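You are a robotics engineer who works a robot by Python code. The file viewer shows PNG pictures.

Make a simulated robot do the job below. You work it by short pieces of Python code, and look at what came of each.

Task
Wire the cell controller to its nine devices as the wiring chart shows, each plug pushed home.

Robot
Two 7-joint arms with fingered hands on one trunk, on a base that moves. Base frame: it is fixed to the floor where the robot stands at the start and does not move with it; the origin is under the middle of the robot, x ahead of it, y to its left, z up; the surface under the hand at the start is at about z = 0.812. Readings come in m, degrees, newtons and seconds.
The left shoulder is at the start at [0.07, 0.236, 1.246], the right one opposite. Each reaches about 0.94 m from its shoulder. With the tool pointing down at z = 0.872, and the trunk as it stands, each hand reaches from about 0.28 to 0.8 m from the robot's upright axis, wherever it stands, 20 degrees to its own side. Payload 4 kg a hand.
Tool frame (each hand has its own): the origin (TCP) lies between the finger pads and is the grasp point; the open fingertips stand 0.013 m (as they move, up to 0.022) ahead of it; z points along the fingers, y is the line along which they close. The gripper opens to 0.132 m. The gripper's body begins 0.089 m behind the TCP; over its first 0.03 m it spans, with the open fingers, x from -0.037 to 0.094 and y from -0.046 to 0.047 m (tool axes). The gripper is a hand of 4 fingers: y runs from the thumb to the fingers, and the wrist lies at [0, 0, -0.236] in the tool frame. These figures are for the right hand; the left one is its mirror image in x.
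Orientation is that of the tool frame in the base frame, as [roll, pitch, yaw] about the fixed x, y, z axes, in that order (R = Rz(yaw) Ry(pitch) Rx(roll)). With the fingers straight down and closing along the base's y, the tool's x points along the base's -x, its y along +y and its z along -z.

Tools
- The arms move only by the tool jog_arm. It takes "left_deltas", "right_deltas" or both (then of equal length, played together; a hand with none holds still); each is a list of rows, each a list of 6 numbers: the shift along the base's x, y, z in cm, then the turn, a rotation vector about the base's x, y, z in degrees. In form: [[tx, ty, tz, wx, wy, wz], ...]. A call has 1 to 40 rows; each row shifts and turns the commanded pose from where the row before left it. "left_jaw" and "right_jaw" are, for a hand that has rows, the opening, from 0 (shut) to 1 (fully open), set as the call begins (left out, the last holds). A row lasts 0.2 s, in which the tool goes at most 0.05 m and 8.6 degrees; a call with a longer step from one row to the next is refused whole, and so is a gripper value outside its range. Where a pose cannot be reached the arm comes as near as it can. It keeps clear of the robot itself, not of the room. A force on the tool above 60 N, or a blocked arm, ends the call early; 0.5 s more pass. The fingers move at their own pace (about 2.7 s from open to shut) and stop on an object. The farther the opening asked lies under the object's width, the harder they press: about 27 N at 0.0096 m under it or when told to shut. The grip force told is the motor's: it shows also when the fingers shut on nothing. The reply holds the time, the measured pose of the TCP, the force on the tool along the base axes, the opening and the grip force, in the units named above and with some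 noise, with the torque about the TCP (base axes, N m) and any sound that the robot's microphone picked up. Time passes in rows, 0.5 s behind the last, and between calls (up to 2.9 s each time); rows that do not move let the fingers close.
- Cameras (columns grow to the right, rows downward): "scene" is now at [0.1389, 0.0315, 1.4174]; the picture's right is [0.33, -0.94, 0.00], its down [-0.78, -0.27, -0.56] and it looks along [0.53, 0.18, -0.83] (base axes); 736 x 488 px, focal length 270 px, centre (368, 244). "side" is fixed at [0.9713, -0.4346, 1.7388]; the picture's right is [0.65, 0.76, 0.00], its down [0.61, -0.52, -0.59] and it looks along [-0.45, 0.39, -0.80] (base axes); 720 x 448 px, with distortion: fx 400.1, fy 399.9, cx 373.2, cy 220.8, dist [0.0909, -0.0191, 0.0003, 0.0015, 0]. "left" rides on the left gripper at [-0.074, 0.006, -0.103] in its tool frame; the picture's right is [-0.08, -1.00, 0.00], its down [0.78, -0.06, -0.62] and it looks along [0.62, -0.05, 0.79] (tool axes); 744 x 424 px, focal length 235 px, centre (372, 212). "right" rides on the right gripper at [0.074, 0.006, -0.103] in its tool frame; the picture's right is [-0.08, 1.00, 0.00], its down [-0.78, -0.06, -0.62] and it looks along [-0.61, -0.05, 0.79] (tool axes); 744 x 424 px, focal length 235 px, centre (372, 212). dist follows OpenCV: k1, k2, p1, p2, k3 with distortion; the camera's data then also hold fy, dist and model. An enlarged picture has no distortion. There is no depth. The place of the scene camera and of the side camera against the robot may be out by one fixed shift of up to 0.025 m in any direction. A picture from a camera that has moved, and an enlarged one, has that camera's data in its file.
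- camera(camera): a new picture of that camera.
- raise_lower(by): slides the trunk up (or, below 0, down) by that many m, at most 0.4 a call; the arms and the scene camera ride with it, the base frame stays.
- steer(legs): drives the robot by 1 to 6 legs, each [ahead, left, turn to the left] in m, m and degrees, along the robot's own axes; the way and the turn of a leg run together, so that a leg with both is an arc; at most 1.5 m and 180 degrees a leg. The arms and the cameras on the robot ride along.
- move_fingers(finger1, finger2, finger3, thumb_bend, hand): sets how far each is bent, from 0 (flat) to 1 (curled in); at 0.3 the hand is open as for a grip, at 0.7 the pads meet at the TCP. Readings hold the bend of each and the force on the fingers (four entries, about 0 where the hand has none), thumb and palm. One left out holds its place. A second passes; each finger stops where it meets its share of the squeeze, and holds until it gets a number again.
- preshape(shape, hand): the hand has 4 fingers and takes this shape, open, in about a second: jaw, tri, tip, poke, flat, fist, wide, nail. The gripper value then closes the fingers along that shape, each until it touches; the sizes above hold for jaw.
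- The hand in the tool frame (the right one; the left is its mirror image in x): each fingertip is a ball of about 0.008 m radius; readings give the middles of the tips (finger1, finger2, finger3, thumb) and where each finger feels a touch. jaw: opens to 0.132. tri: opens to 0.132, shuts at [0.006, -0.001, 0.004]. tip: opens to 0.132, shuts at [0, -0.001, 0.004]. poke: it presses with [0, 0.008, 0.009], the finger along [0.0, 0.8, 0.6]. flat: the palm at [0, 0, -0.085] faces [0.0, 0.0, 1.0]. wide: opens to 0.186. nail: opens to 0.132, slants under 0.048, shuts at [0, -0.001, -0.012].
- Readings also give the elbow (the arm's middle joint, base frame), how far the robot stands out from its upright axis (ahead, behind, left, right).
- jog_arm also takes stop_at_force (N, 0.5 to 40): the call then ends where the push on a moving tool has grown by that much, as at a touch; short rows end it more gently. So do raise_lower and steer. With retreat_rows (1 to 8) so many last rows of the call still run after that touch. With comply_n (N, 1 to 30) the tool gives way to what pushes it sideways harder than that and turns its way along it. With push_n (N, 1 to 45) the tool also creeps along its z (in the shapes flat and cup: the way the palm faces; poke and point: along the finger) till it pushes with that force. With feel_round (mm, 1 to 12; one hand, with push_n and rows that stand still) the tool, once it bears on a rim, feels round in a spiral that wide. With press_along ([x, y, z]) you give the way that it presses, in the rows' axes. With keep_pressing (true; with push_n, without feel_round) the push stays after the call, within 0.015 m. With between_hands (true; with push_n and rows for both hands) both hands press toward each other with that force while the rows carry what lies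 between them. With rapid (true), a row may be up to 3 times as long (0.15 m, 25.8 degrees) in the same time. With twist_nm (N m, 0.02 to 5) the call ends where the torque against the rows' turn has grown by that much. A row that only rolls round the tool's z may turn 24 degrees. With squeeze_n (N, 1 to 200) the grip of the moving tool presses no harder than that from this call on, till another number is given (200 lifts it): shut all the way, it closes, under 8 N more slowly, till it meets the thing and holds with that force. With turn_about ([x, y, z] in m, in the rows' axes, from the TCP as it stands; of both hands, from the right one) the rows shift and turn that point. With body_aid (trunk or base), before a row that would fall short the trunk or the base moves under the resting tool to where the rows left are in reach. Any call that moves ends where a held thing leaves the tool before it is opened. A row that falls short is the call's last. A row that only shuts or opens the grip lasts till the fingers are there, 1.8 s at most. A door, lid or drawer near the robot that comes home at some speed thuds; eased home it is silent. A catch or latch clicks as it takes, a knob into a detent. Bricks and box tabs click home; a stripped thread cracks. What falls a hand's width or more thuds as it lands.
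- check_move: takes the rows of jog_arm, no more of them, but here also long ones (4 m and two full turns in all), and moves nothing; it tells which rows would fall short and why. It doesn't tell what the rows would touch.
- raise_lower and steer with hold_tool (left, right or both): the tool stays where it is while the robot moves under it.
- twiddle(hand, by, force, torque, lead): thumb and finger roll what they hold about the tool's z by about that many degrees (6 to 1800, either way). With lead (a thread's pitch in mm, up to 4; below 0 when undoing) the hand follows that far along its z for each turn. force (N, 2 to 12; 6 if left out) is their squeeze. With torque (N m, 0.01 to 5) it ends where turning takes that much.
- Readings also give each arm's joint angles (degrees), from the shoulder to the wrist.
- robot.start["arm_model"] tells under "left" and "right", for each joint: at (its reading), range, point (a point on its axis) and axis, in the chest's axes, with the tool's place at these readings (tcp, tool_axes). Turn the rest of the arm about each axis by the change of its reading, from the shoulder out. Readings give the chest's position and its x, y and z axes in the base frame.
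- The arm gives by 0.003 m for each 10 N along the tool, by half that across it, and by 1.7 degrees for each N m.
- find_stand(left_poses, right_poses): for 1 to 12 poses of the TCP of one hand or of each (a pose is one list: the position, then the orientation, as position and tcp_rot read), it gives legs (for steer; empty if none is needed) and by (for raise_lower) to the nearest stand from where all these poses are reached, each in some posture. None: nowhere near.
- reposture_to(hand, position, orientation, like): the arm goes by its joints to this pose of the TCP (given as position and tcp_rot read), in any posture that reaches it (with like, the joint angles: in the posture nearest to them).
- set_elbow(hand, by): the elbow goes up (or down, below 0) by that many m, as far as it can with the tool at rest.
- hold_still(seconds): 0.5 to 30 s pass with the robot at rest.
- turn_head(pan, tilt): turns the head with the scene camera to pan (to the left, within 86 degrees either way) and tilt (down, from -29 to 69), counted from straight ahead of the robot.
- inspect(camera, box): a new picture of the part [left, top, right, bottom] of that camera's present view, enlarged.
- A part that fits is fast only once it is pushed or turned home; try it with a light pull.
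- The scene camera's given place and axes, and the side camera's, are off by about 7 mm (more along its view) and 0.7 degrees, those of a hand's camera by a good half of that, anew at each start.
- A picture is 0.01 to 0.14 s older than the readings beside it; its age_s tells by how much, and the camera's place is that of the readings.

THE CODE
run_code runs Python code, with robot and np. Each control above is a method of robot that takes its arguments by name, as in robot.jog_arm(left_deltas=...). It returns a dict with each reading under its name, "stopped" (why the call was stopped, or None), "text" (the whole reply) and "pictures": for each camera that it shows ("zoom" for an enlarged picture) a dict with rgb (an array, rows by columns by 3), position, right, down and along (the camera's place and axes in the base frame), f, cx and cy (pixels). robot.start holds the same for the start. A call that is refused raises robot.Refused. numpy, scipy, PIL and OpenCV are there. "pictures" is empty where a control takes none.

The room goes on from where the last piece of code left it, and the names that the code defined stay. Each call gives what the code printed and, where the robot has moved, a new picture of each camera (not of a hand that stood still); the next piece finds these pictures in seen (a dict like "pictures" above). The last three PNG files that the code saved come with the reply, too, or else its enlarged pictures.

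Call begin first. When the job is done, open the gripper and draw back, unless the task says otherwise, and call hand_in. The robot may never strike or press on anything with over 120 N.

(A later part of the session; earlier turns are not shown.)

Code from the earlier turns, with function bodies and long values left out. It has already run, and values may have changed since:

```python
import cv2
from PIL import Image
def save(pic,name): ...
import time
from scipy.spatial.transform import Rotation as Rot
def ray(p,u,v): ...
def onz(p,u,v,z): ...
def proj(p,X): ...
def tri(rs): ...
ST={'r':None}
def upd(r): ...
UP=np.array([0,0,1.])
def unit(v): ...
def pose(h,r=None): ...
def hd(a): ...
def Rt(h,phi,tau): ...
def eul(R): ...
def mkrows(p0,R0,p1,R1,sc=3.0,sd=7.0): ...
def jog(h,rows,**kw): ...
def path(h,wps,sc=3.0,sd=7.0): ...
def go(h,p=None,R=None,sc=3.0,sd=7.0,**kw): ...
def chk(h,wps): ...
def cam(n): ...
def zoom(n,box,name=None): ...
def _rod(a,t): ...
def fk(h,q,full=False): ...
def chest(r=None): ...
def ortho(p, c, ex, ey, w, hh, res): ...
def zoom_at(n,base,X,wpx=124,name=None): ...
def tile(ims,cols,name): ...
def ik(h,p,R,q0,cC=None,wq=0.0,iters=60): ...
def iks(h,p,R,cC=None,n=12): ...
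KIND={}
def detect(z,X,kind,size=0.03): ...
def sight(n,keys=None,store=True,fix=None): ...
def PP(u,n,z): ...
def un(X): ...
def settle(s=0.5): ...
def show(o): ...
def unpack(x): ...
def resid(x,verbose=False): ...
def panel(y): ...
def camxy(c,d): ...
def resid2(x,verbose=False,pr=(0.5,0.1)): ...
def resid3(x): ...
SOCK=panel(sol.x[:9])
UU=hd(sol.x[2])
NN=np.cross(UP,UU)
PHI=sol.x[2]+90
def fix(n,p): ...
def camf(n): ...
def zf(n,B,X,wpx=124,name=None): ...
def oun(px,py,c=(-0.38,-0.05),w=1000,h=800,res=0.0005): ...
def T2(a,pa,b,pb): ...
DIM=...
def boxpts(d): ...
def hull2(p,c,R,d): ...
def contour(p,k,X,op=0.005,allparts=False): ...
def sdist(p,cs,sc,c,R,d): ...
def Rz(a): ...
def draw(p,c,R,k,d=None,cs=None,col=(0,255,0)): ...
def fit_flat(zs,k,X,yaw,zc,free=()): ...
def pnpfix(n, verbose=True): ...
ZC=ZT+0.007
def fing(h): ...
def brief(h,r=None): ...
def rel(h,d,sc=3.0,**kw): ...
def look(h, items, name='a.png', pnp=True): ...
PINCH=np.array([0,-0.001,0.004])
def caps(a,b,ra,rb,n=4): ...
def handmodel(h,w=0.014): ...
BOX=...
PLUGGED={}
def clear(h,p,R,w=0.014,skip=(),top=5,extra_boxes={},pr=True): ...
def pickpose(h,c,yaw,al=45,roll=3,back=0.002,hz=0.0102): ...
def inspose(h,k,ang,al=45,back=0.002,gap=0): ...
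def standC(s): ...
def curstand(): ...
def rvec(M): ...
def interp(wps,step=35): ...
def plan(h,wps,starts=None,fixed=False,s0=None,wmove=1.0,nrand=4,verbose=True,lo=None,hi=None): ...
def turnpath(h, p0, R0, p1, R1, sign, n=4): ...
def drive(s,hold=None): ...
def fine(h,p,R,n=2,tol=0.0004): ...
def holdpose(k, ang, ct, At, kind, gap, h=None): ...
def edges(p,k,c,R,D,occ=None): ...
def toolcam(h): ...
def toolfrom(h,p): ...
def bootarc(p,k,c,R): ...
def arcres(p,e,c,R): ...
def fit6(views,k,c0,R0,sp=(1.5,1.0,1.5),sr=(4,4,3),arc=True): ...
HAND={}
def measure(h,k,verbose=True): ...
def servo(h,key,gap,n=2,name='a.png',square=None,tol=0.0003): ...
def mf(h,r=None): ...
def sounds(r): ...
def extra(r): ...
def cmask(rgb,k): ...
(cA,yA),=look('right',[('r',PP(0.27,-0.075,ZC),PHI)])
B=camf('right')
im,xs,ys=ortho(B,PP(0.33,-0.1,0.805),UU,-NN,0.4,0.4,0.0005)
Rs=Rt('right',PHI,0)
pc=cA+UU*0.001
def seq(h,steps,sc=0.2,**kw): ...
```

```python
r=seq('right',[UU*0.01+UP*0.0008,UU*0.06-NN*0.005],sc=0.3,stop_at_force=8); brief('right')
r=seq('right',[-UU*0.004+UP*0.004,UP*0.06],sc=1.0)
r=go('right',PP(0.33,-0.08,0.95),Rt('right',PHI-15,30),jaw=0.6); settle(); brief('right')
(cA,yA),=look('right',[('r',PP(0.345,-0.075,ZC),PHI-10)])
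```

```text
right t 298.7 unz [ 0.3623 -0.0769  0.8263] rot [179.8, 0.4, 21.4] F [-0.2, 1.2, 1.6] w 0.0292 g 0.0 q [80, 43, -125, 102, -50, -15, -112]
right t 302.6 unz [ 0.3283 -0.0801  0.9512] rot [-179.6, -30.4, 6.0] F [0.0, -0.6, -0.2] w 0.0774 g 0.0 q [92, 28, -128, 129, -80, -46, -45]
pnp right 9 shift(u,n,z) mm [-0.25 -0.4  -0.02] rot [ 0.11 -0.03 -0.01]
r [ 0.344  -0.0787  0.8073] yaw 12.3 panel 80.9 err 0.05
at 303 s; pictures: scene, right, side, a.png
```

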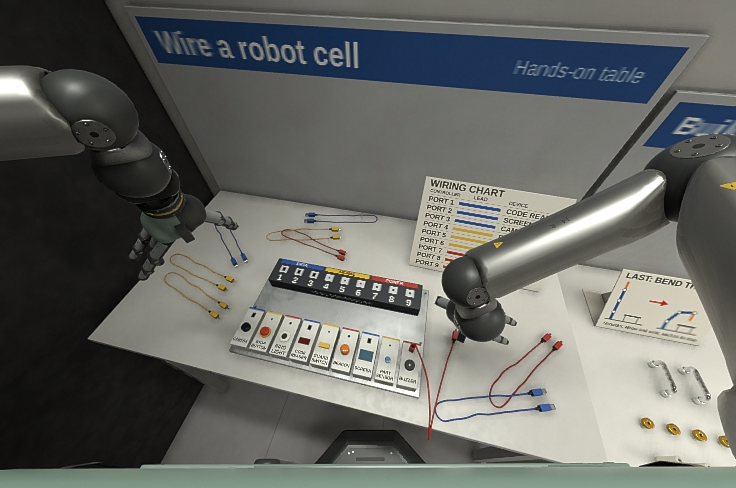

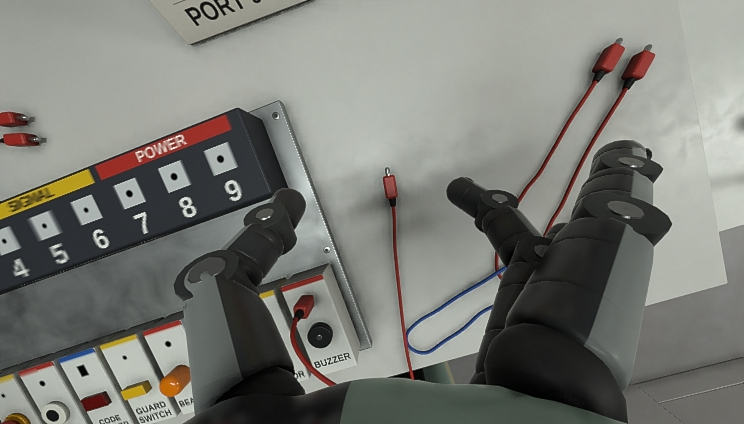

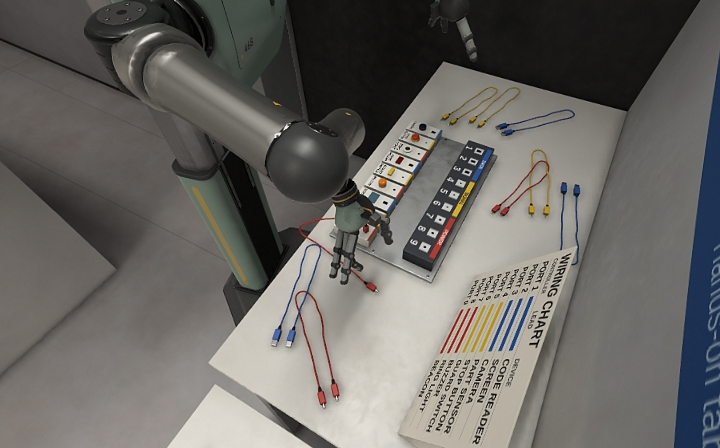

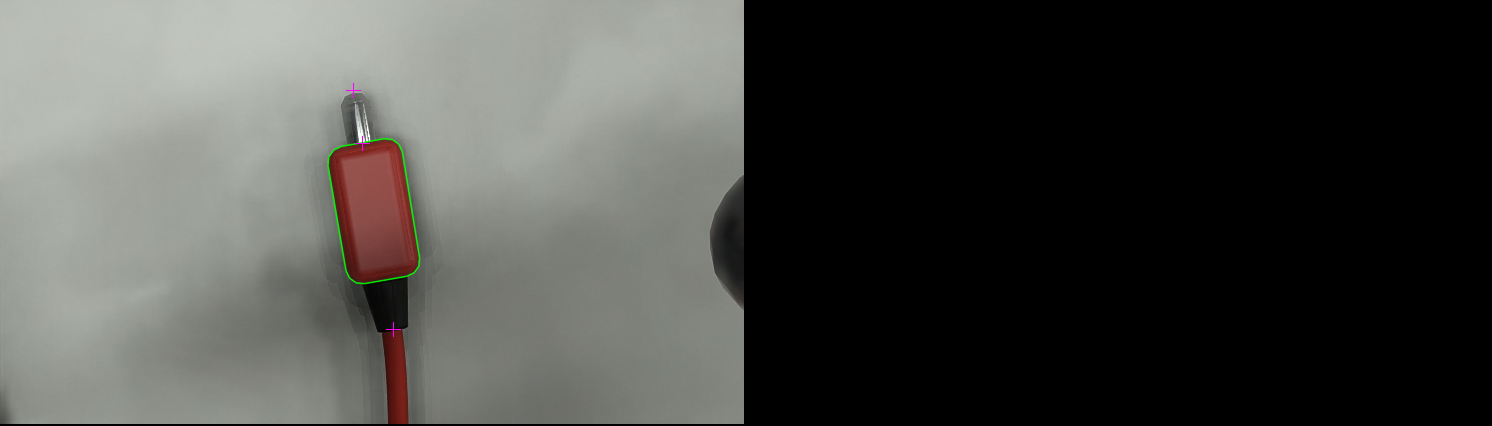

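```python
def route(h,c,yaw,key,ang,sign=0,al=45,back=0.004,lift=0.11,gap=0.06):
    pp,Rp=pickpose(h,c,yaw,al=al,back=back); pi_,Ri=inspose(h,key,ang,al=al,back=back)
    return [(pp,Rp),(pp+UP*lift,Rp)]+turnpath(h,pp+UP*lift,Rp,pi_+UP*gap,Ri,sign,3)+[(pi_,Ri)]
def options(c,yaw,key,cands,starts=None,**kw):
    out={}
    for h,ang,sign in cands:
        w=route(h,c,yaw,key,ang,sign); print('==',h,ang,sign)
        a=clear(h,*w[0],0.024,pr=False); a=[x for x in a if x[1]!='table']; b=clear(h,*w[-1],0.02,pr=False,skip=(key,))
        print('   pick',', '.join('%s/%s %.0f'%(k,n_,x*1000) for x,k,n_ in a[:2]),'| ins',', '.join('%s/%s %.0f'%(k,n_,x*1000) for x,k,n_ in b[:4]))
        res=plan(h,w,starts=starts or [[80,30,-100,80,-50,10,q7] for q7 in(-90,0,90)]+[[25,20,-20,90,0,-60,q7] for q7 in(-90,90)],verbose=False,**kw)
        for cst,s,Q,m in res[:2]: print('   cost %.1f'%cst,'stand',s.round(2),'margin %.0f'%m,Q[0].round().astype(int).tolist(),Q[-1].round().astype(int).tolist())
        out[(h,ang,sign)]=(w,res)
    return out
t0=time.time()
O=options(cA,yA,'p7',[('left',300,0),('left',330,0),('left',270,0),('right',270,0)]); print(time.time()-t0)
```

```text
== left 300 0
   pick plate/thumb 30, dev9/palm 35 | ins ctrl/ttip 8, ctrl/ftip 8, ctrl/fing 18, ctrl/thumb 19
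   cost 1.7 stand [  0.1   -0.52 -29.65   1.45] margin 25 [47, 3, -112, 69, -27, -75, 63] [65, 33, -119, 47, -53, 55, 78]
   cost 10.5 stand [ -0.06  -0.6  -45.     1.45] margin 0 [40, -3, -83, 36, 6, -61, 17] [43, 10, 50, 27, 1, -101, -53]
== left 330 0
   pick plate/thumb 30, dev9/palm 35 | ins ctrl/ttip 8, ctrl/ftip 8, ctrl/fing 18, ctrl/thumb 19
   cost 0.8 stand [  0.18  -0.54 -13.9    1.43] margin 27 [51, 4, -118, 78, -14, -73, 47] [64, 38, -105, 55, -49, 45, 95]
   cost 4.8 stand [ -0.03  -0.68 -45.     1.45] margin 10 [43, 3, -81, 34, 1, -54, 18] [41, 14, 68, 31, -7, -92, -32]
== left 270 0
   pick plate/thumb 30, dev9/palm 35 | ins ctrl/outer 3, ctrl/ttip 8, ctrl/ftip 8, ctrl/fing 18
   cost 19.5 stand [ -0.08  -0.54 -45.     1.45] margin 0 [40, -8, -87, 35, 4, -65, 23] [45, 6, 30, 21, 2, -105, -67]
   cost 20.0 stand [ -0.08  -0.54 -45.     1.45] margin 0 [40, -8, -87, 35, 3, -65, 24] [45, 7, 32, 21, -2, -105, -63]
== right 270 0
   pick plate/outer -8, ctrl/outer 11 | ins ctrl/outer 3, ctrl/ttip 8, ctrl/ftip 8, ctrl/fing 18
   cost 24.2 stand [ 0.36 -0.49 45.    1.45] margin 0 [29, 39, -102, 101, -29, -97, 89] [46, -1, 30, 21, 1, -102, -59]
   cost 24.2 stand [ 0.36 -0.49 45.    1.45] margin 0 [30, 39, -104, 101, -26, -97, 87] [46, -1, 30, 20, 1, -102, -59]
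53.35981249809265
at 303 s; pictures: none, as the robot has not moved
```

```python
def parkpose(h):
    c,C=chest(); sg=1 if h=='left' else -1; hd_=np.degrees(np.arctan2(C[1,0],C[0,0]))
    return c+C@[0.36,sg*0.40,-0.17],Rt(h,hd_+sg*80,0)
def yawof(h,R):
    cs=R[:,0]*(1 if h=='right' else -1); z=R[:,2]; 
    # heading of the camera side after swinging the tool axis to straight down
    ax=np.cross(z,-UP); s=np.linalg.norm(ax); M=Rot.from_rotvec(ax/s*np.arctan2(s,-z[2])).as_matrix() if s>1e-6 else np.eye(3)
    v=M@cs; return np.degrees(np.arctan2(v[1],v[0]))
def trace(h,wps,q0=None):
    q=np.array(q0 if q0 is not None else ST['r'][h+'_joint angles']); out=[]
    for p,R in interp([pose(h)]+wps,20):
        q,e,m,el=ik(h,p,R,q,wq=0.1,iters=20); out.append((q,e,m))
    return out
def travel(h,p1,R1,q7=None,via=None,sc=3.5,sd=8,**kw):
    # free-air move; picks the roll sense that keeps joint 7 inside its range
    p0,R0=pose(h); best=None
    for sign in(1,-1):
        w=turnpath(h,p0,R0,np.asarray(p1),R1,sign,4); tr=trace(h,w)
        ro=np.abs(np.diff([t[0][6] for t in tr])).sum()
        cost=max(t[1] for t in tr)*2000+ro/100+(abs(tr[-1][0][6]-q7)/50 if q7 is not None else 0)
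        if best is None or cost<best[0]: best=(cost,w)
    return jog(h,path(h,best[1],sc,sd),**kw)
def park(h):
    p,R=pose(h); p1,R1=parkpose(h)
    if p[2]<1.02: rel(h,UP*(1.03-p[2]),sc=2)
    travel(h,p1,R1); brief(h)
w,res=O[('left',330,0)]
park('right'); drive(res[0][1])
pp,Rp=w[0]
r=travel('left',PP(0.1,-0.16,1.12),Rt('left',PHI+130,0),jaw=0.19); brief('left')
r=travel('left',pp+UP*0.17,Rp); brief('left')
chk('left',w)
```

```text
>> right hand out of reach, approached as far as the arm can: row 7 (row 7: joint 3, 5 at its end (1 is at the shoulder); short by 0.006 m and 1.0 degrees)
right t 305.7 unz [ 0.4852 -0.102   1.183 ] rot [-177.2, -2.8, -38.4] F [-0.7, 0.2, 0.1] w 0.0774 g 0.0 q [160, 70, -146, 134, -84, 18, -53]
stand [  0.1817  -0.5393 -13.6147   1.4281]
left t 313.3 unz [ 0.1    -0.1595  1.1211] rot [-179.8, 0.3, -28.8] F [-1.0, 0.5, 0.5] w 0.025 g 0.1 q [114, 40, -116, 140, -70, 5, 60]
left t 316.3 unz [ 0.3442 -0.0868  0.9838] rot [175.1, -45.1, 16.0] F [0.0, -0.6, -0.3] w 0.025 g 0.1 q [89, -17, -129, 102, -80, -47, 137]
every row is in reach
left fingertips at the last pose, as now bent (base frame): [[0.68, 0.097, 0.902], [0.599, 0.114, 0.874], [0.685, 0.129, 0.87], [0.558, 0.122, 0.875]]
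at 316 s; pictures: scene, right, left, side
```

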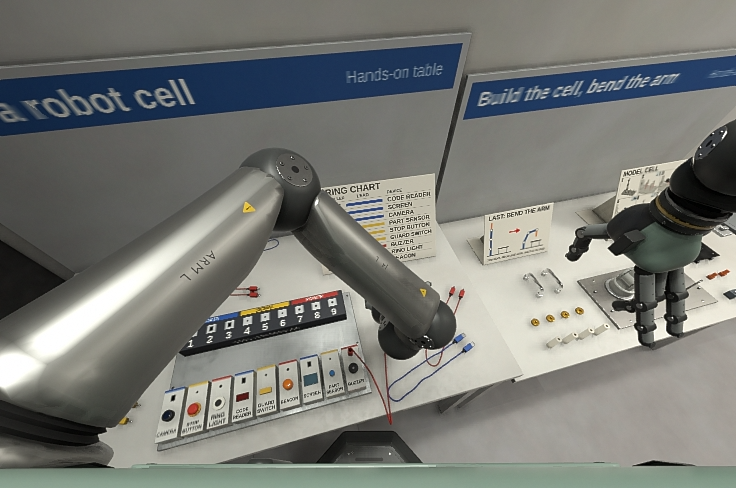

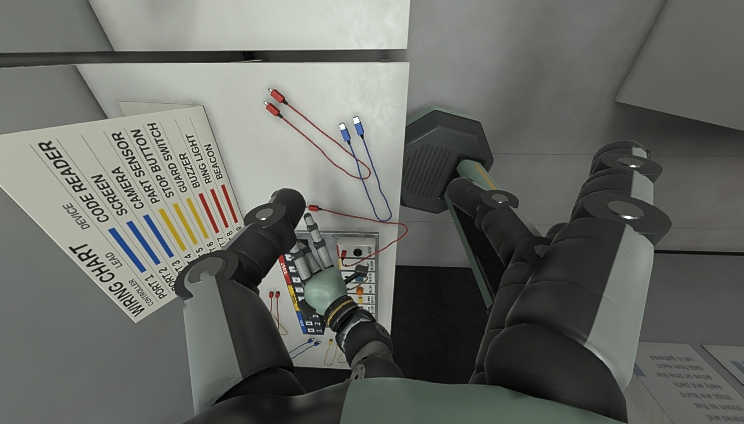

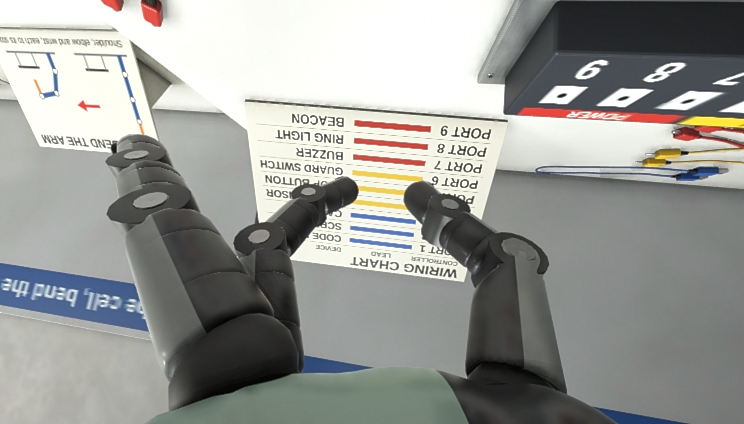

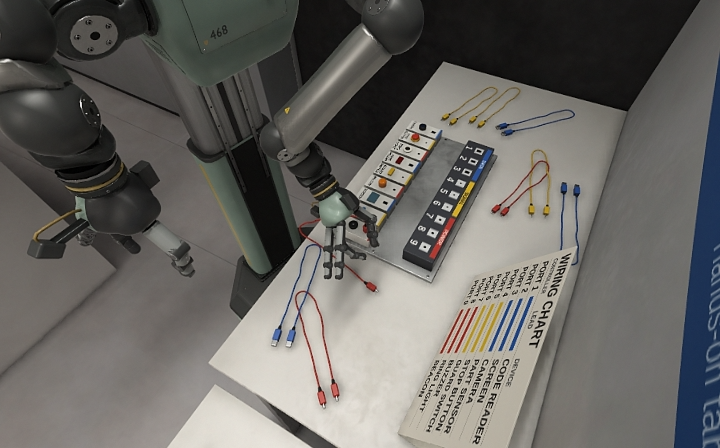

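```python
def descend(h,k,c,yaw,pp,Rp,name='a.png'):
    r=go(h,pp+UP*0.035,Rp,sc=1.5,stop_at_force=6) if pose(h)[0][2]-pp[2]<0.08 else (go(h,pp+UP*0.07,Rp,sc=2) and go(h,pp+UP*0.035,Rp,sc=1,stop_at_force=6))
    if r['stopped']: brief(h); return False
    fine(h,pp+UP*0.022,Rp,n=2,tol=0.0007)
    B=camf(h); z=zf(h,B,c,160); im0=draw(z,c,Rz(yaw),k)
    r=jog(h,[[0,0,-0.25,0,0,0]]*6+[[0,0,-0.1,0,0,0]]*10,stop_at_force=2.5); settle(); 
    dz=pose(h)[0][2]-pp[2]; print('touch dz mm',round(dz*1000,1),'xy err',((un(pose(h)[0])-un(pp))[:2]*1000).round(1))
    if dz<0.0035:
        for i in range(4):
            r=jog(h,[[0,0,-0.05,0,0,0]]+[[0]*6]*3)
            if mf(h)[2]>0.8: break
        print('F',mf(h).round(1),r[h+'_finger forces'],r.get(h+'_touch'))
    B=camf(h); z=zf(h,B,c,160); tile([im0,draw(z,c,Rz(yaw),k)],2,name)
    return dz<0.0035
ok=descend('left','r',cA,yA,pp,Rp); brief('left'); print(ok)
```

```text
>> stopped in row 14 (left hand): the force on the tool changed by as much as was asked; the commanded pose now lies on the row's line, as far along as the tool got
touch dz mm 2.5 xy err [ 1.5 -0.6]
F [-0.5 -0.3  3.5] [0.1, 0.0, 0.1, 0.0, 3.1, 0.0] [None, None, None, [-0.0057, -0.0257, 0.015]]
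left t 328.0 unz [ 0.3455 -0.0863  0.8162] rot [176.1, -45.0, 14.9] F [-0.4, 0.0, 2.6] w 0.0235 g 0.0 q [61, -7, -129, 76, -46, -66, 89]
True
at 328 s; pictures: scene, left, side, a.png
```

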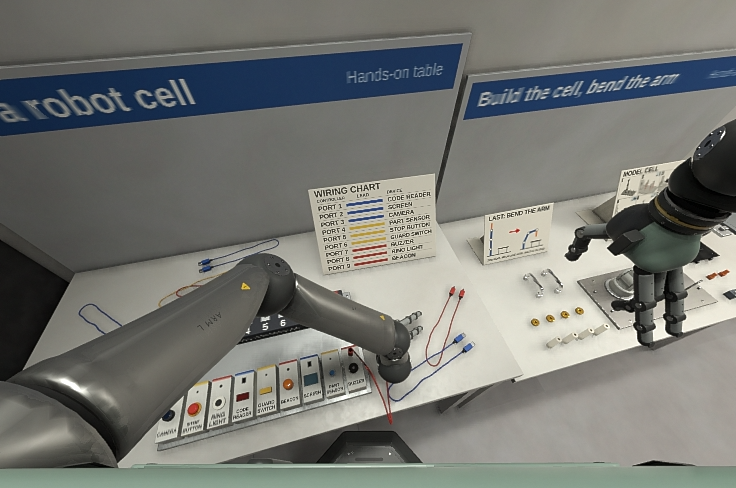

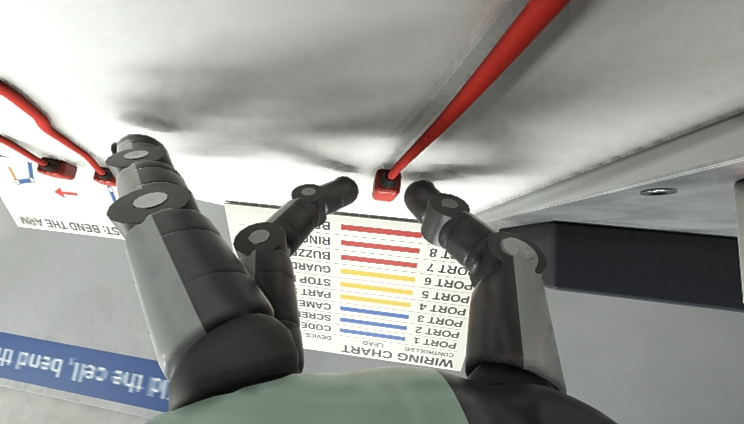

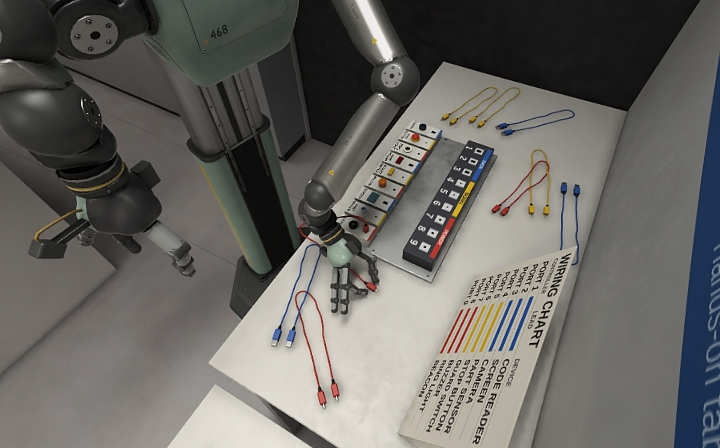

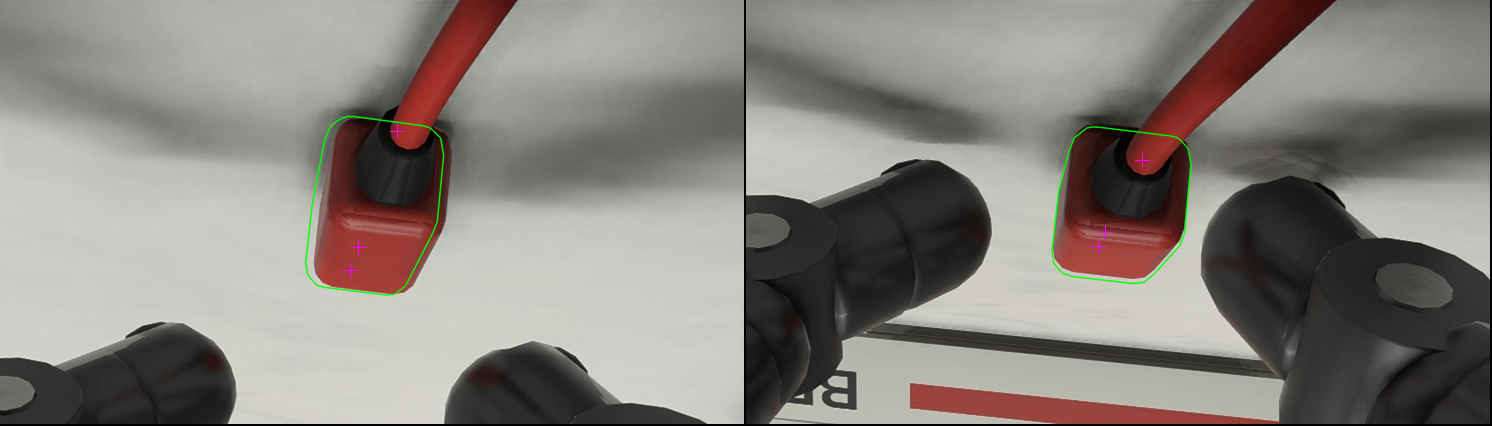

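```python
p2,R2=pickpose('left',cA,yA,roll=1,back=0.004)
rows=mkrows(pp,Rp,p2+np.cross(UP,hd(yA))*0.001,R2,0.1,0.7); r=jog('left',rows+[[0]*6]*3); print(mf('left'),r['left_finger forces'])
for i in range(4):
    if mf('left')[2]>1.2: break
    r=jog('left',[[0,0,-0.05,0,0,0]]+[[0]*6]*3); print(mf('left'),r['left_finger forces'],r.get('left_touch'))
brief('left')
r=upd(robot.move_fingers(finger1=0,finger3=0,finger2=0.8,thumb_bend=0.8,hand='left')); extra(r); fing('left'); print(r.get('left_touch'))
settle(1); fing('left'); print(mf('left'))
pg,Rg=pose('left'); HAND['left']=(R2.T@(cA-(p2+UP*0.002)),R2.T@Rz(yA))
r=rel('left',UP*0.03,sc=0.5); settle(1); fing('left'); print(r.get('left_touch'))
pt,Rtt,c,Rw,x,im=measure('left','r'); print(x,'pinch in plug axes',HAND['left'][1].T@(PINCH-HAND['left'][0])*1000); save({'rgb':im},'a.png')
```

```text
[-0.2457 -0.4085  0.23  ] [0.0, 0.0, 0.0, 0.0, 0.0, 0.0]
[-0.0862 -0.1381  2.42  ] [0.0, 0.0, 0.0, 0.0, 2.6, 0.0] [None, None, None, [-0.0064, -0.0252, 0.0149]]
left t 330.4 unz [ 0.3438 -0.0851  0.815 ] rot [178.8, -45.2, 13.0] F [-1.0, 0.1, 2.9] w 0.0243 g 0.1 q [60, -8, -128, 75, -48, -66, 88]
fingers w 0.1064 g 11.3 [[-0.023, 0.1036, -0.0133], [-0.0001, 0.012, 0.0015], [0.0234, 0.1037, -0.0129], [0.0, -0.0157, 0.0045]] [0.0, 0.69, 0.0, 0.67] [0.0, 9.9, 0.0, 0.0, 12.8, 0.1]
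[None, [0.0002, 0.0056, 0.0025], None, [-0.0006, -0.0101, 0.006]]
fingers w 0.1064 g 11.3 [[-0.023, 0.1036, -0.0133], [-0.0001, 0.012, 0.0015], [0.0234, 0.1037, -0.0129], [0.0, -0.0157, 0.0045]] [0.0, 0.69, 0.0, 0.67] [0.0, 9.9, 0.0, 0.1, 12.8, 0.0]
[-0.9916 -0.0094  2.94  ]
fingers w 0.1063 g 10.2 [[-0.023, 0.1036, -0.0133], [-0.0001, 0.012, 0.0015], [0.0234, 0.1037, -0.0129], [0.0, -0.0157, 0.0045]] [0.0, 0.69, 0.0, 0.67] [0.0, 10.4, 0.1, 0.1, 10.4, 0.0]
[None, [-0.0004, 0.0059, 0.0013], None, [-0.0002, -0.0085, 0.0025]]
[-0.9809 -0.9274  1.34   -3.7109  0.7431 -2.5275] pinch in plug axes [-3.1016  0.5419  3.8679]
at 335 s; pictures: scene, left, side, a.png
```

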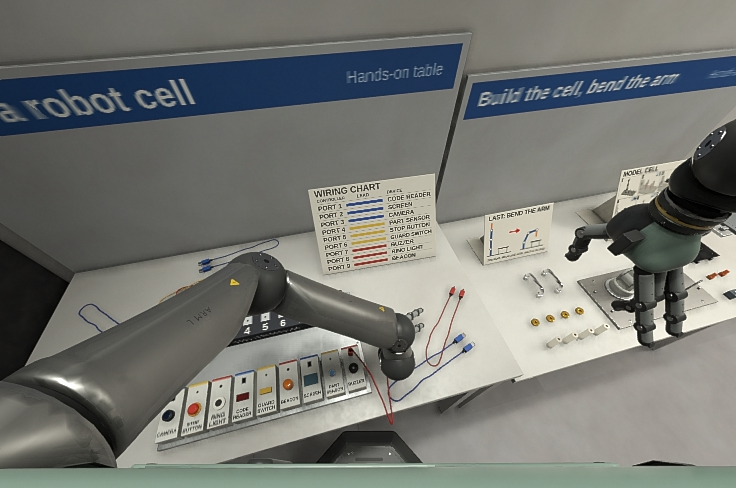

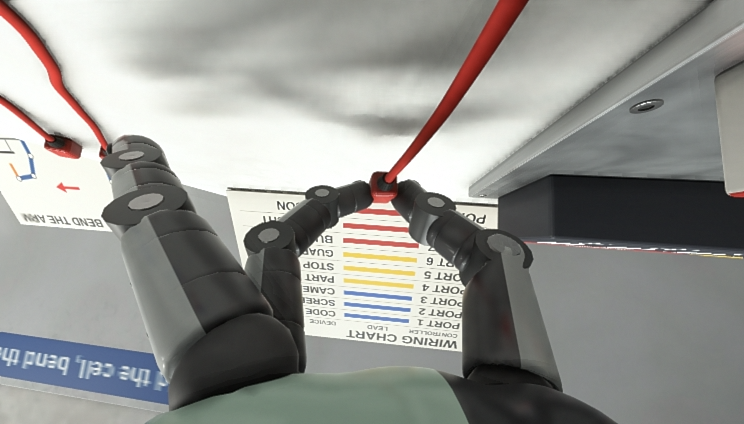

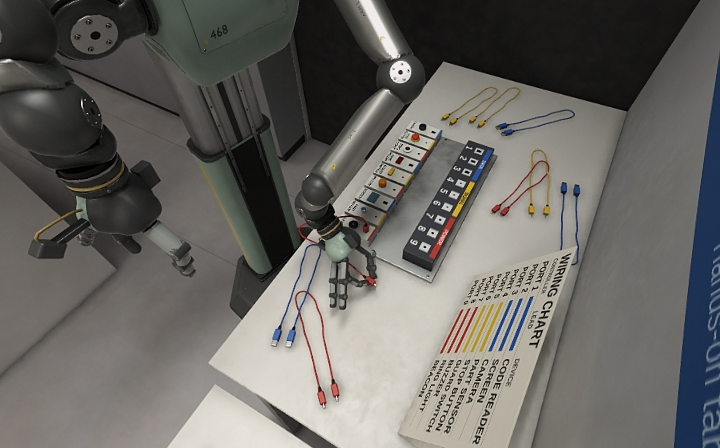

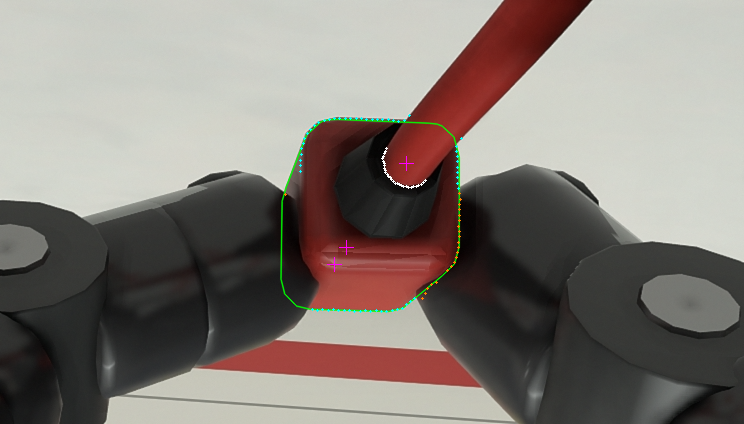

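```python
def carry(h,key,ang,sign=0,lift=0.08,gap=0.05,via=None):
    ct,At=HAND[h]; p0,R0=pose(h); p1,R1=holdpose(key,ang,ct,At,KIND[key],gap,h)
    pa=p0+UP*lift
    w=[(pa,R0)]+turnpath(h,pa,R0,p1+UP*0.02,R1,sign,4)+[(p1,R1)]
    r=jog(h,path(h,w,sc=2,sd=6)); settle(1); brief(h); fing(h); return r
r=carry('left','p7',330)
pt,Rtt,c,Rw,x,im=measure('left','r'); print(x,(un(c)-un(SOCK['p7']))*1000); 
B=camf('left'); p,R=pose('left'); z=zf('left',B,p+R@HAND['left'][0]); tile([im,z['rgb']],2,'a.png')
```

```text
left t 342.3 unz [0.0951 0.0036 0.9269] rot [-176.3, 44.0, 86.7] F [0.4, 0.7, 0.7] w 0.1065 g 9.7 q [66, 45, -97, 67, -57, 38, 101]
fingers w 0.1065 g 9.7 [[-0.023, 0.1036, -0.0133], [-0.0001, 0.012, 0.0015], [0.0234, 0.1037, -0.0129], [-0.0006, -0.0138, 0.0034]] [0.0, 0.69, 0.0, 0.67] [0.0, 10.4, 0.0, 0.1, 10.4, 0.0]
pnp left 9 shift(u,n,z) mm [-0.07 -0.06  0.42] rot [ 0.04  0.04 -0.  ]
[-0.4513 -0.0985 -0.0273 -0.7441 -2.8468 -0.1305] [ 1.5205 -0.567  63.8269]
at 342 s; pictures: scene, left, side, a.png
```

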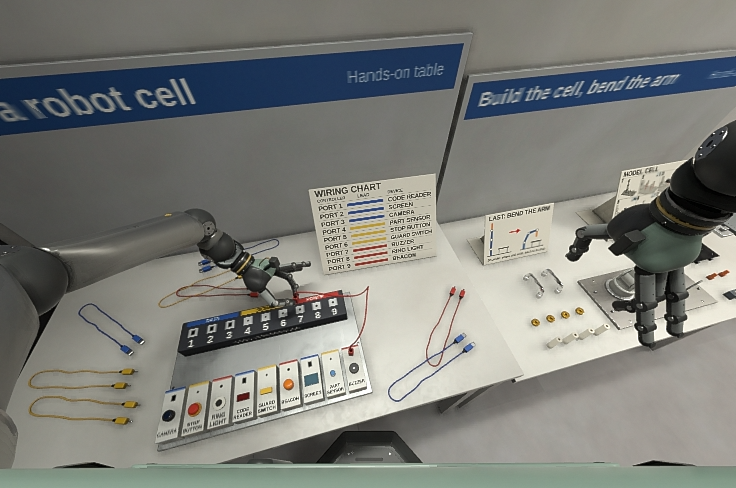

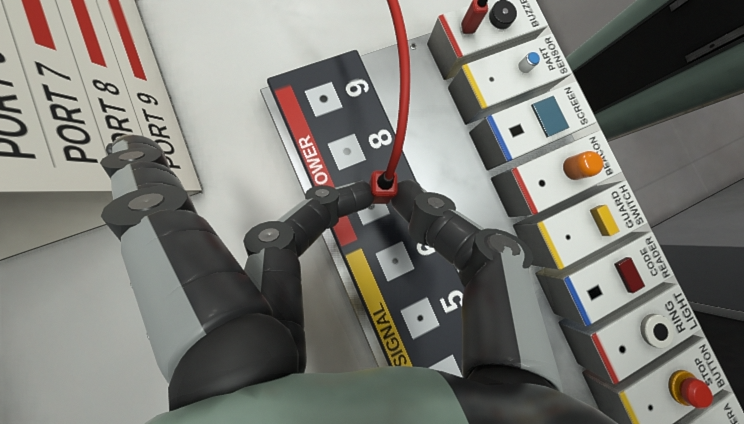

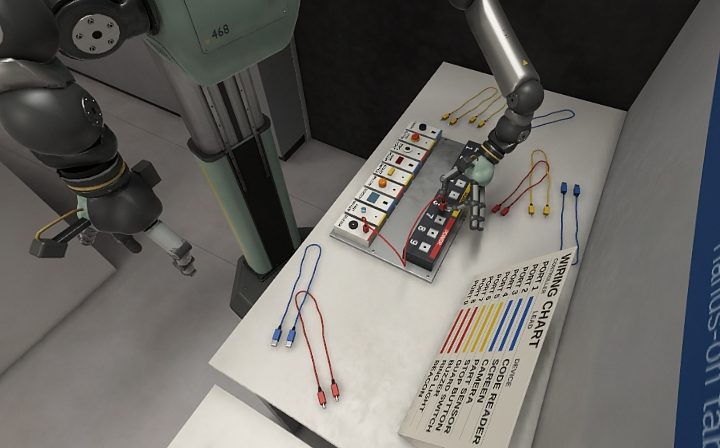

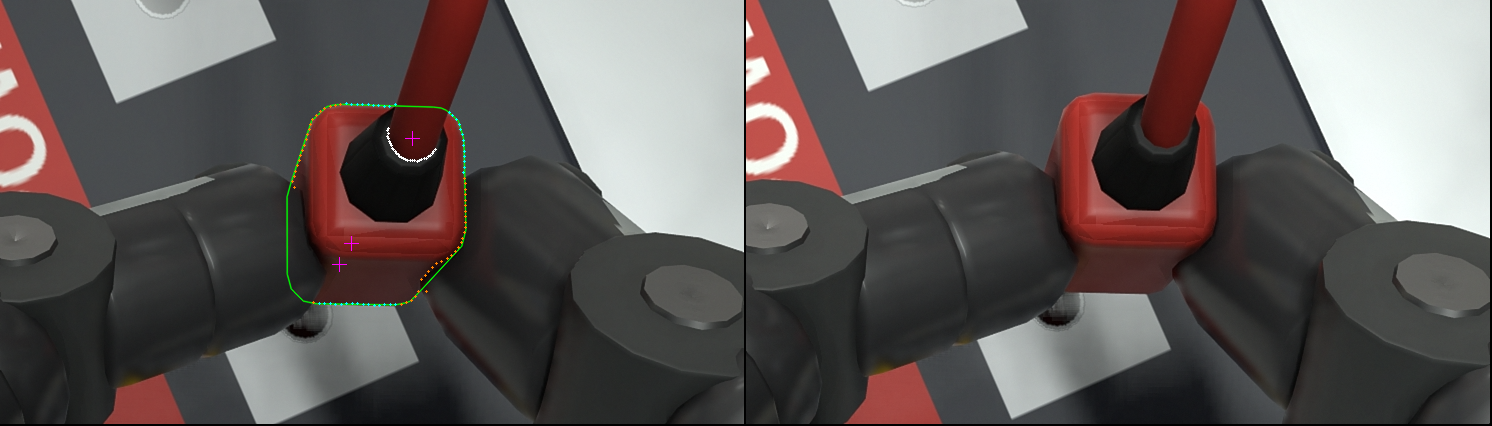

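```python
def push(h,key,fmax=16,travel_max=None,lat=4.0):
    k=KIND[key]; z0=np.mean([pose(h,settle())[0][2] for i in range(2)]); cmd=0; snap=False; log=[]
    tm=travel_max or DIM[k]['pin']*1000+4+13
    while cmd<tm:
        F=mf(h); st=2.0 if F[2]<2 else 1.4
        r=jog(h,[[0,0,-st/20,0,0,0]]*2+[[0]*6]*3); cmd+=st; F=mf(h); dz=(z0-pose(h)[0][2])*1000
        log.append('%.1f/%.1f:(%.1f,%.1f,%.1f)'%(cmd,dz,*F))
        if 'heard' in r['text']: snap=True; break
        if F[2]>fmax or np.hypot(F[0],F[1])>lat or r['stopped']: break
        if F[2]>5 and dz<6.0 and cmd>7: log.append('RIM?'); break
    print(' '.join(log)); fing(h); return snap
e=servo('left','p7',0.014,n=1); e=servo('left','p7',0.004,n=2,tol=0.0005); clear('left',*pose('left'))
if np.hypot(e[0],e[1])<0.001: print('snap',push('left','p7'))
B=camf('left'); p,R=pose('left'); z=zf('left',B,p+R@HAND['left'][0],124,'b.png')
```

```text
pnp left 9 shift(u,n,z) mm [-0.07 -0.03  0.44] rot [ 0.04  0.04 -0.  ]
fit d [ 0.   0.  -0.  -0.1 -0.1  0. ] tip err mm [ 0.39 -0.04 40.87] tilt u,n [-2.8  1.3] twist 0
fit d [-0.2  0.   0.1 -0.4 -0.4  0.1] tip err mm [-0.32  0.8  14.32] tilt u,n [-0.4  0.3] twist 0
pnp left 7 shift(u,n,z) mm [ 0.11  1.1  -0.01] rot [-0.05 -0.06 -0.06]
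fit d [-0.  -0.   0.  -0.1 -0.   0. ] tip err mm [-0.39  0.76 14.39] tilt u,n [-0.4  0.4] twist 0
fit d [ 0.3  0.  -0.1  0.5 -0.1 -0.4] tip err mm [-0.04 -0.14  3.98] tilt u,n [-0.   0.1] twist 0
clear: ctrl/ftip 19.3, ctrl/ttip 20.4, ctrl/fing 27.6, ctrl/thumb 31.4, chart/outer 43.2
   >> heard: snap
2.0/1.5:(0.5,0.1,-0.5) 4.0/2.6:(0.2,-0.3,-0.2) 6.0/5.6:(0.2,0.7,1.5) 8.0/8.1:(0.0,0.1,3.1) 9.4/6.5:(-0.3,-0.1,4.3) 10.8/7.8:(-0.8,0.9,5.8) 12.2/8.3:(-1.6,0.5,7.3) 13.6/10.1:(-1.4,0.5,8.8) 15.0/9.8:(-2.3,0.1,10.4) 16.4/12.5:(-2.0,0.3,12.0) 17.8/13.4:(-1.4,0.2,8.7)
fingers w 0.1066 g 13.0 [[-0.023, 0.1036, -0.0133], [0.001, 0.0105, 0.002], [0.0234, 0.1037, -0.0129], [-0.0006, -0.0138, 0.0034]] [0.0, 0.7, 0.0, 0.67] [0.0, 12.4, 0.0, 0.0, 12.8, 0.1]
snap True
at 362 s; pictures: scene, left, side, a.png, b.png
```

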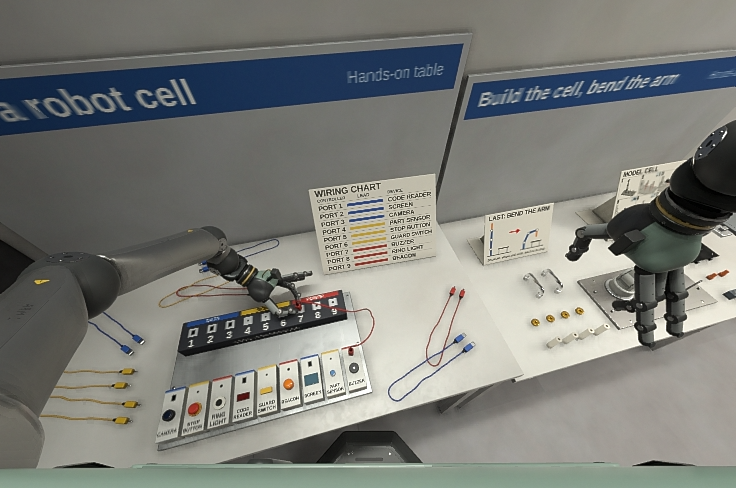

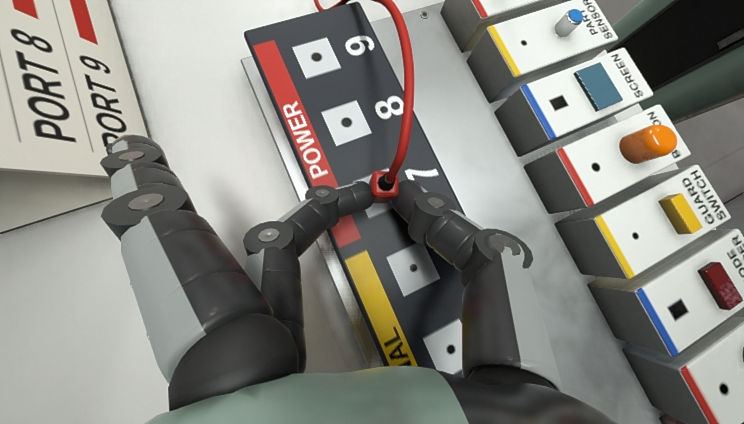

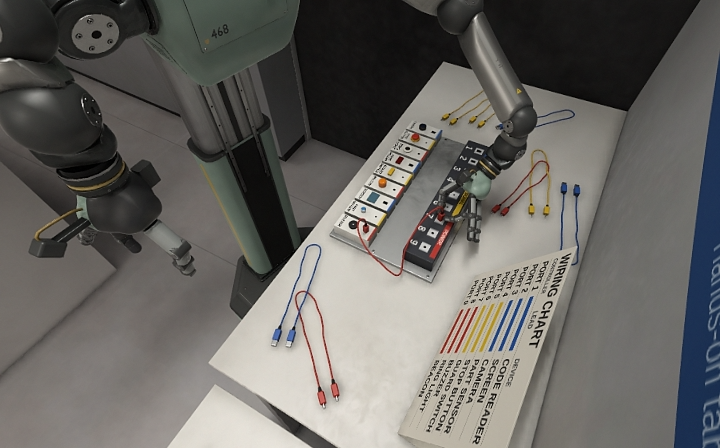

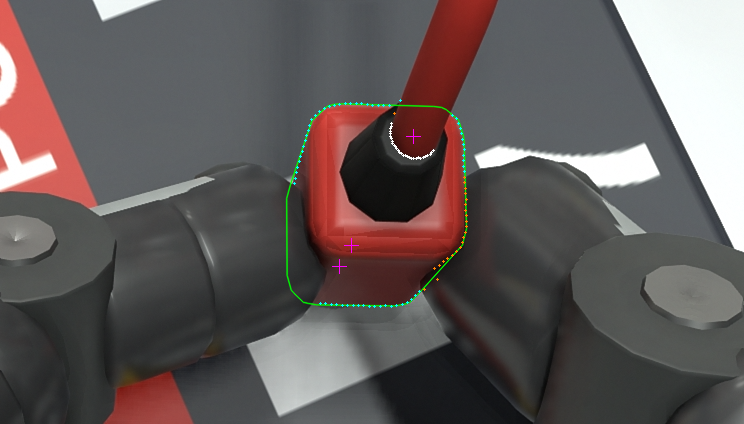

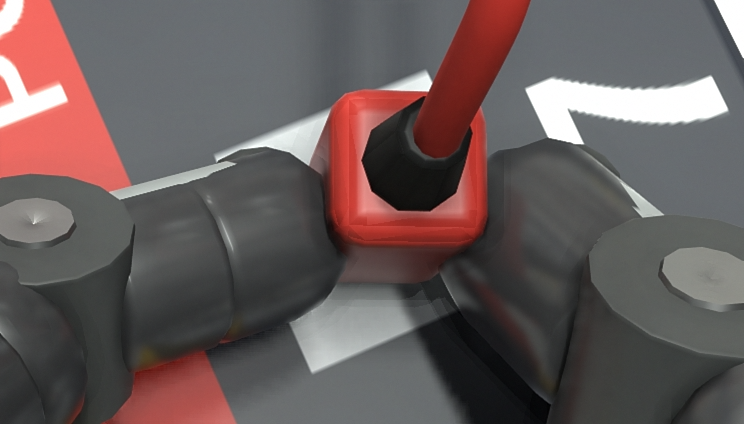

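```python
def finish(h,key,fseat=12,back=0.06,name='a.png',opn=(0.635,0.625)):
    log=[]
    for i in range(4):
        if mf(h)[2]>fseat: break
        r=jog(h,[[0,0,-0.05,0,0,0]]*2+[[0]*6]*3); log.append('%.1f'%mf(h)[2])
    log.append('|')
    for i in range(12):
        st=0.1 if mf(h)[2]>5 else 0.05
        r=jog(h,[[0,0,st,0,0,0]]*2+[[0]*6]*3); log.append('%.1f'%mf(h)[2])
        if mf(h)[2]<-1.3: break
    r=jog(h,[[0,0,-0.06,0,0,0]]*2+[[0]*6]*3); log.append('| %.1f'%mf(h)[2]); print('Fz',' '.join(log))
    p,R=pose(h); Rw=R@HAND[h][1]
    r=upd(robot.move_fingers(finger2=opn[0],thumb_bend=opn[1],hand=h)); extra(r); print(r[h+'_finger forces'])
    r=rel(h,UP*0.012-R[:,2]*0.012,sc=0.4,stop_at_force=3)
    r=rel(h,UP*0.03-R[:,2]*back,sc=1,stop_at_force=3); settle(0.5); brief(h)
    PLUGGED[key]=KIND[key]
    y=unit(Rw[:,1]*[1,1,0]); Rv=np.stack([-UP,y,np.cross(-UP,y)],1); c=SOCK[key]+UP*0.013
    ap,_=pnpfix(h); B=ap(camf(h)); z2=ap(zf(h,B,c,100))
    aps,_=pnpfix('scene'); Bs=aps(camf('scene')); z3=aps(zf('scene',Bs,c,90))
    tile([draw(z2,c,Rv,KIND[key]),draw(z3,c,Rv,KIND[key])],2,name)
finish('left','p7')
```

```text
Fz 9.2 12.2 | 8.3 3.1 0.9 0.5 -3.2 | -1.6
[0.1, 0.1, 0.0, 0.0, 0.1, 0.0]
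left t 378.2 unz [0.0459 0.0295 0.9657] rot [-176.1, 47.6, 86.7] F [0.5, 0.7, 0.1] w 0.1145 g 0.1 q [73, 45, -104, 59, -62, 50, 93]
pnp left 13 shift(u,n,z) mm [0.46 1.29 1.34] rot [-0.11  0.11  0.11]
pnp scene 15 shift(u,n,z) mm [ 1.94 -0.17 -0.16] rot [-0.   -0.03 -0.01]
at 378 s; pictures: scene, left, side, a.png
```

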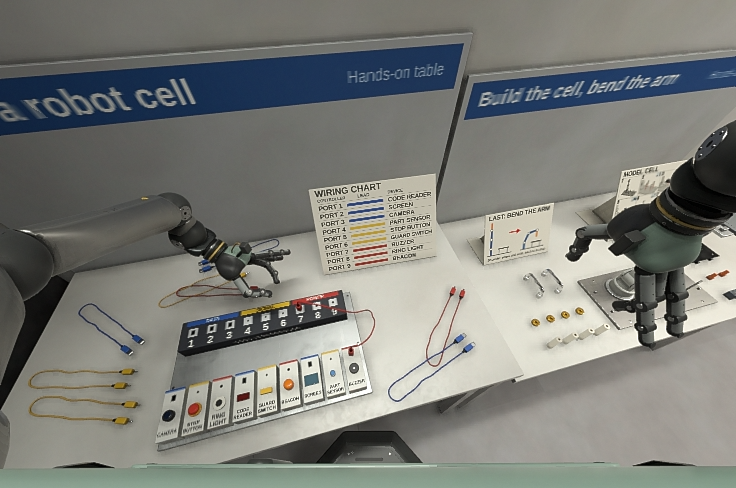

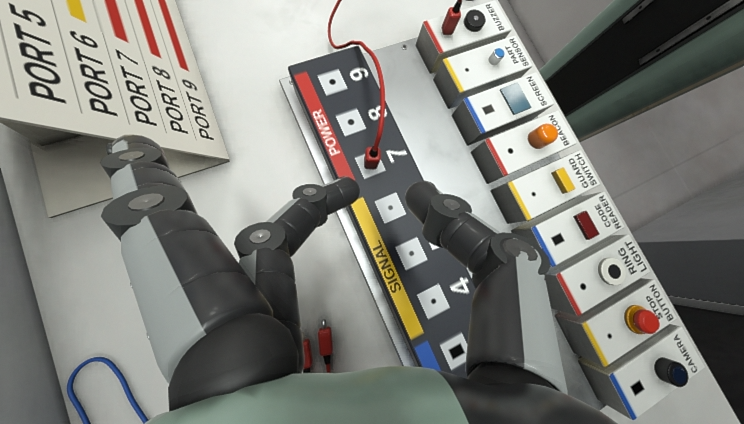

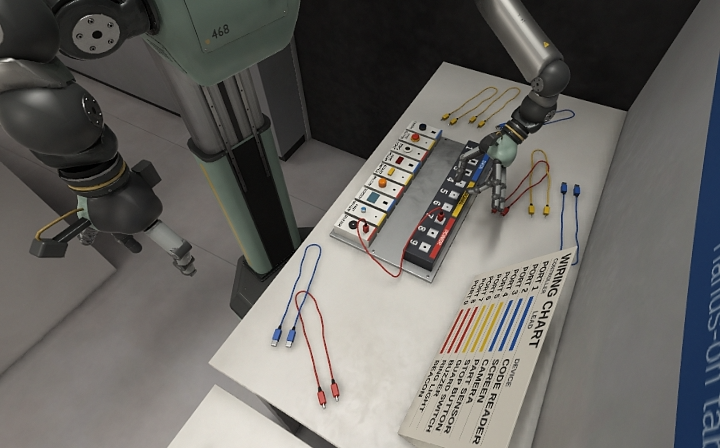

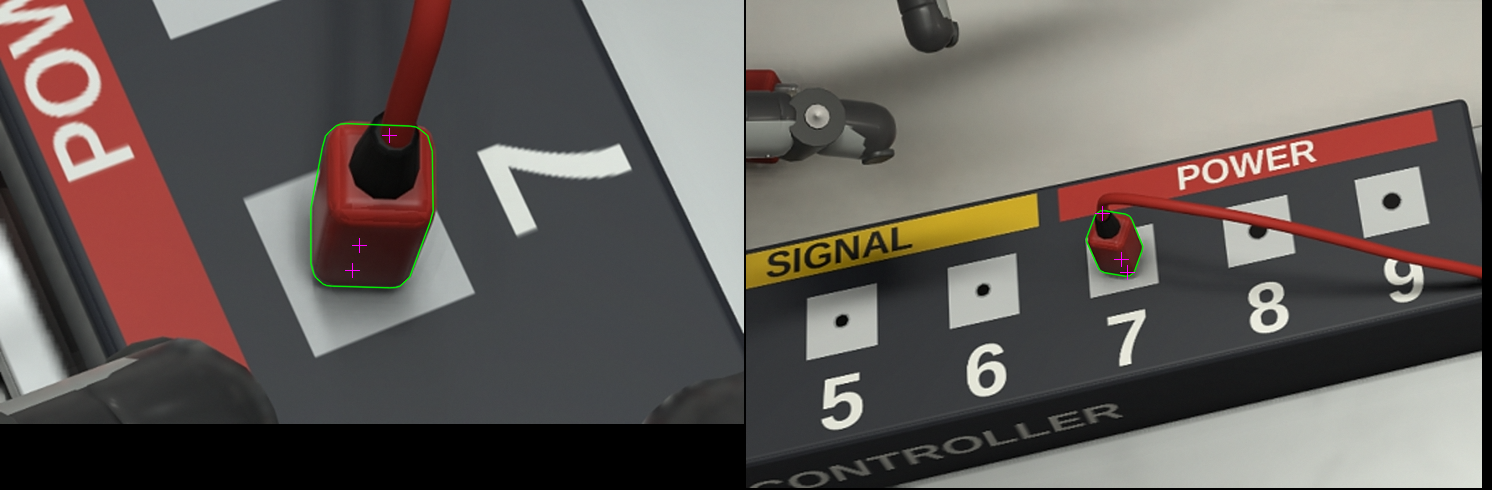

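```python
def parkpose(h):
    c,C=chest(); sg=1 if h=='left' else -1; hd_=np.degrees(np.arctan2(C[1,0],C[0,0]))
    if h=='right': return c+C@[0.22,-0.60,-0.24],Rt(h,hd_-110,0)
    return c+C@[0.42,0.36,-0.22],Rt(h,hd_+80,0)
park('right')
r=rel('left',UP*0.08); r=upd(robot.preshape(shape='tip',hand='left'))
drive([0.30,-0.56,-14,1.42])
r=travel('left',PP(0.50,-0.12,1.0),Rt('left',PHI-90+290,25)); settle(); brief('left')
def topview(h,u,n,w=0.5,hh=0.45,name='b.png',res=0.0005):
    B=camf(h); im,xs,ys=ortho(B,PP(u,n,0.805),UU,-NN,w,hh,res); im=im.copy()
    for uu in np.arange(np.ceil((u-w/2)*10)/10,u+w/2,0.1):
        x=int((uu-u+w/2)/res); cv2.line(im,(x,0),(x,14),(255,0,255),1); cv2.putText(im,'%.1f'%uu,(x+3,12),0,0.45,(255,0,255),1)
    for nn in np.arange(np.ceil((n-hh/2)*10)/10,n+hh/2,0.1):
        y=int((n+hh/2-nn)/res); cv2.line(im,(0,y),(14,y),(255,0,255),1); cv2.putText(im,'%.1f'%nn,(16,y+4),0,0.45,(255,0,255),1)
    Image.fromarray(im).save(name)
topview('left',0.43,-0.1)
```

```text
>> right hand out of reach, approached as far as the arm can: row 1 (row 1: joint 3, 5 at its end (1 is at the shoulder); short by 0.034 m and 5.0 degrees)
right t 378.5 unz [ 0.6328 -0.2642  1.228 ] rot [-177.1, -3.1, -64.6] F [0.4, -0.2, -0.4] w 0.0774 g 0.0 q [161, 69, -146, 134, -85, 19, -52]
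stand [  0.3017  -0.561  -13.643    1.4196]
left t 386.1 unz [ 0.4998 -0.1201  0.999 ] rot [-179.8, 25.2, 41.5] F [0.4, 1.1, 0.4] w 0.1319 g 0.2 q [83, -1, -107, 63, -68, 26, 100]
at 386 s; pictures: scene, right, left, side, b.png
```

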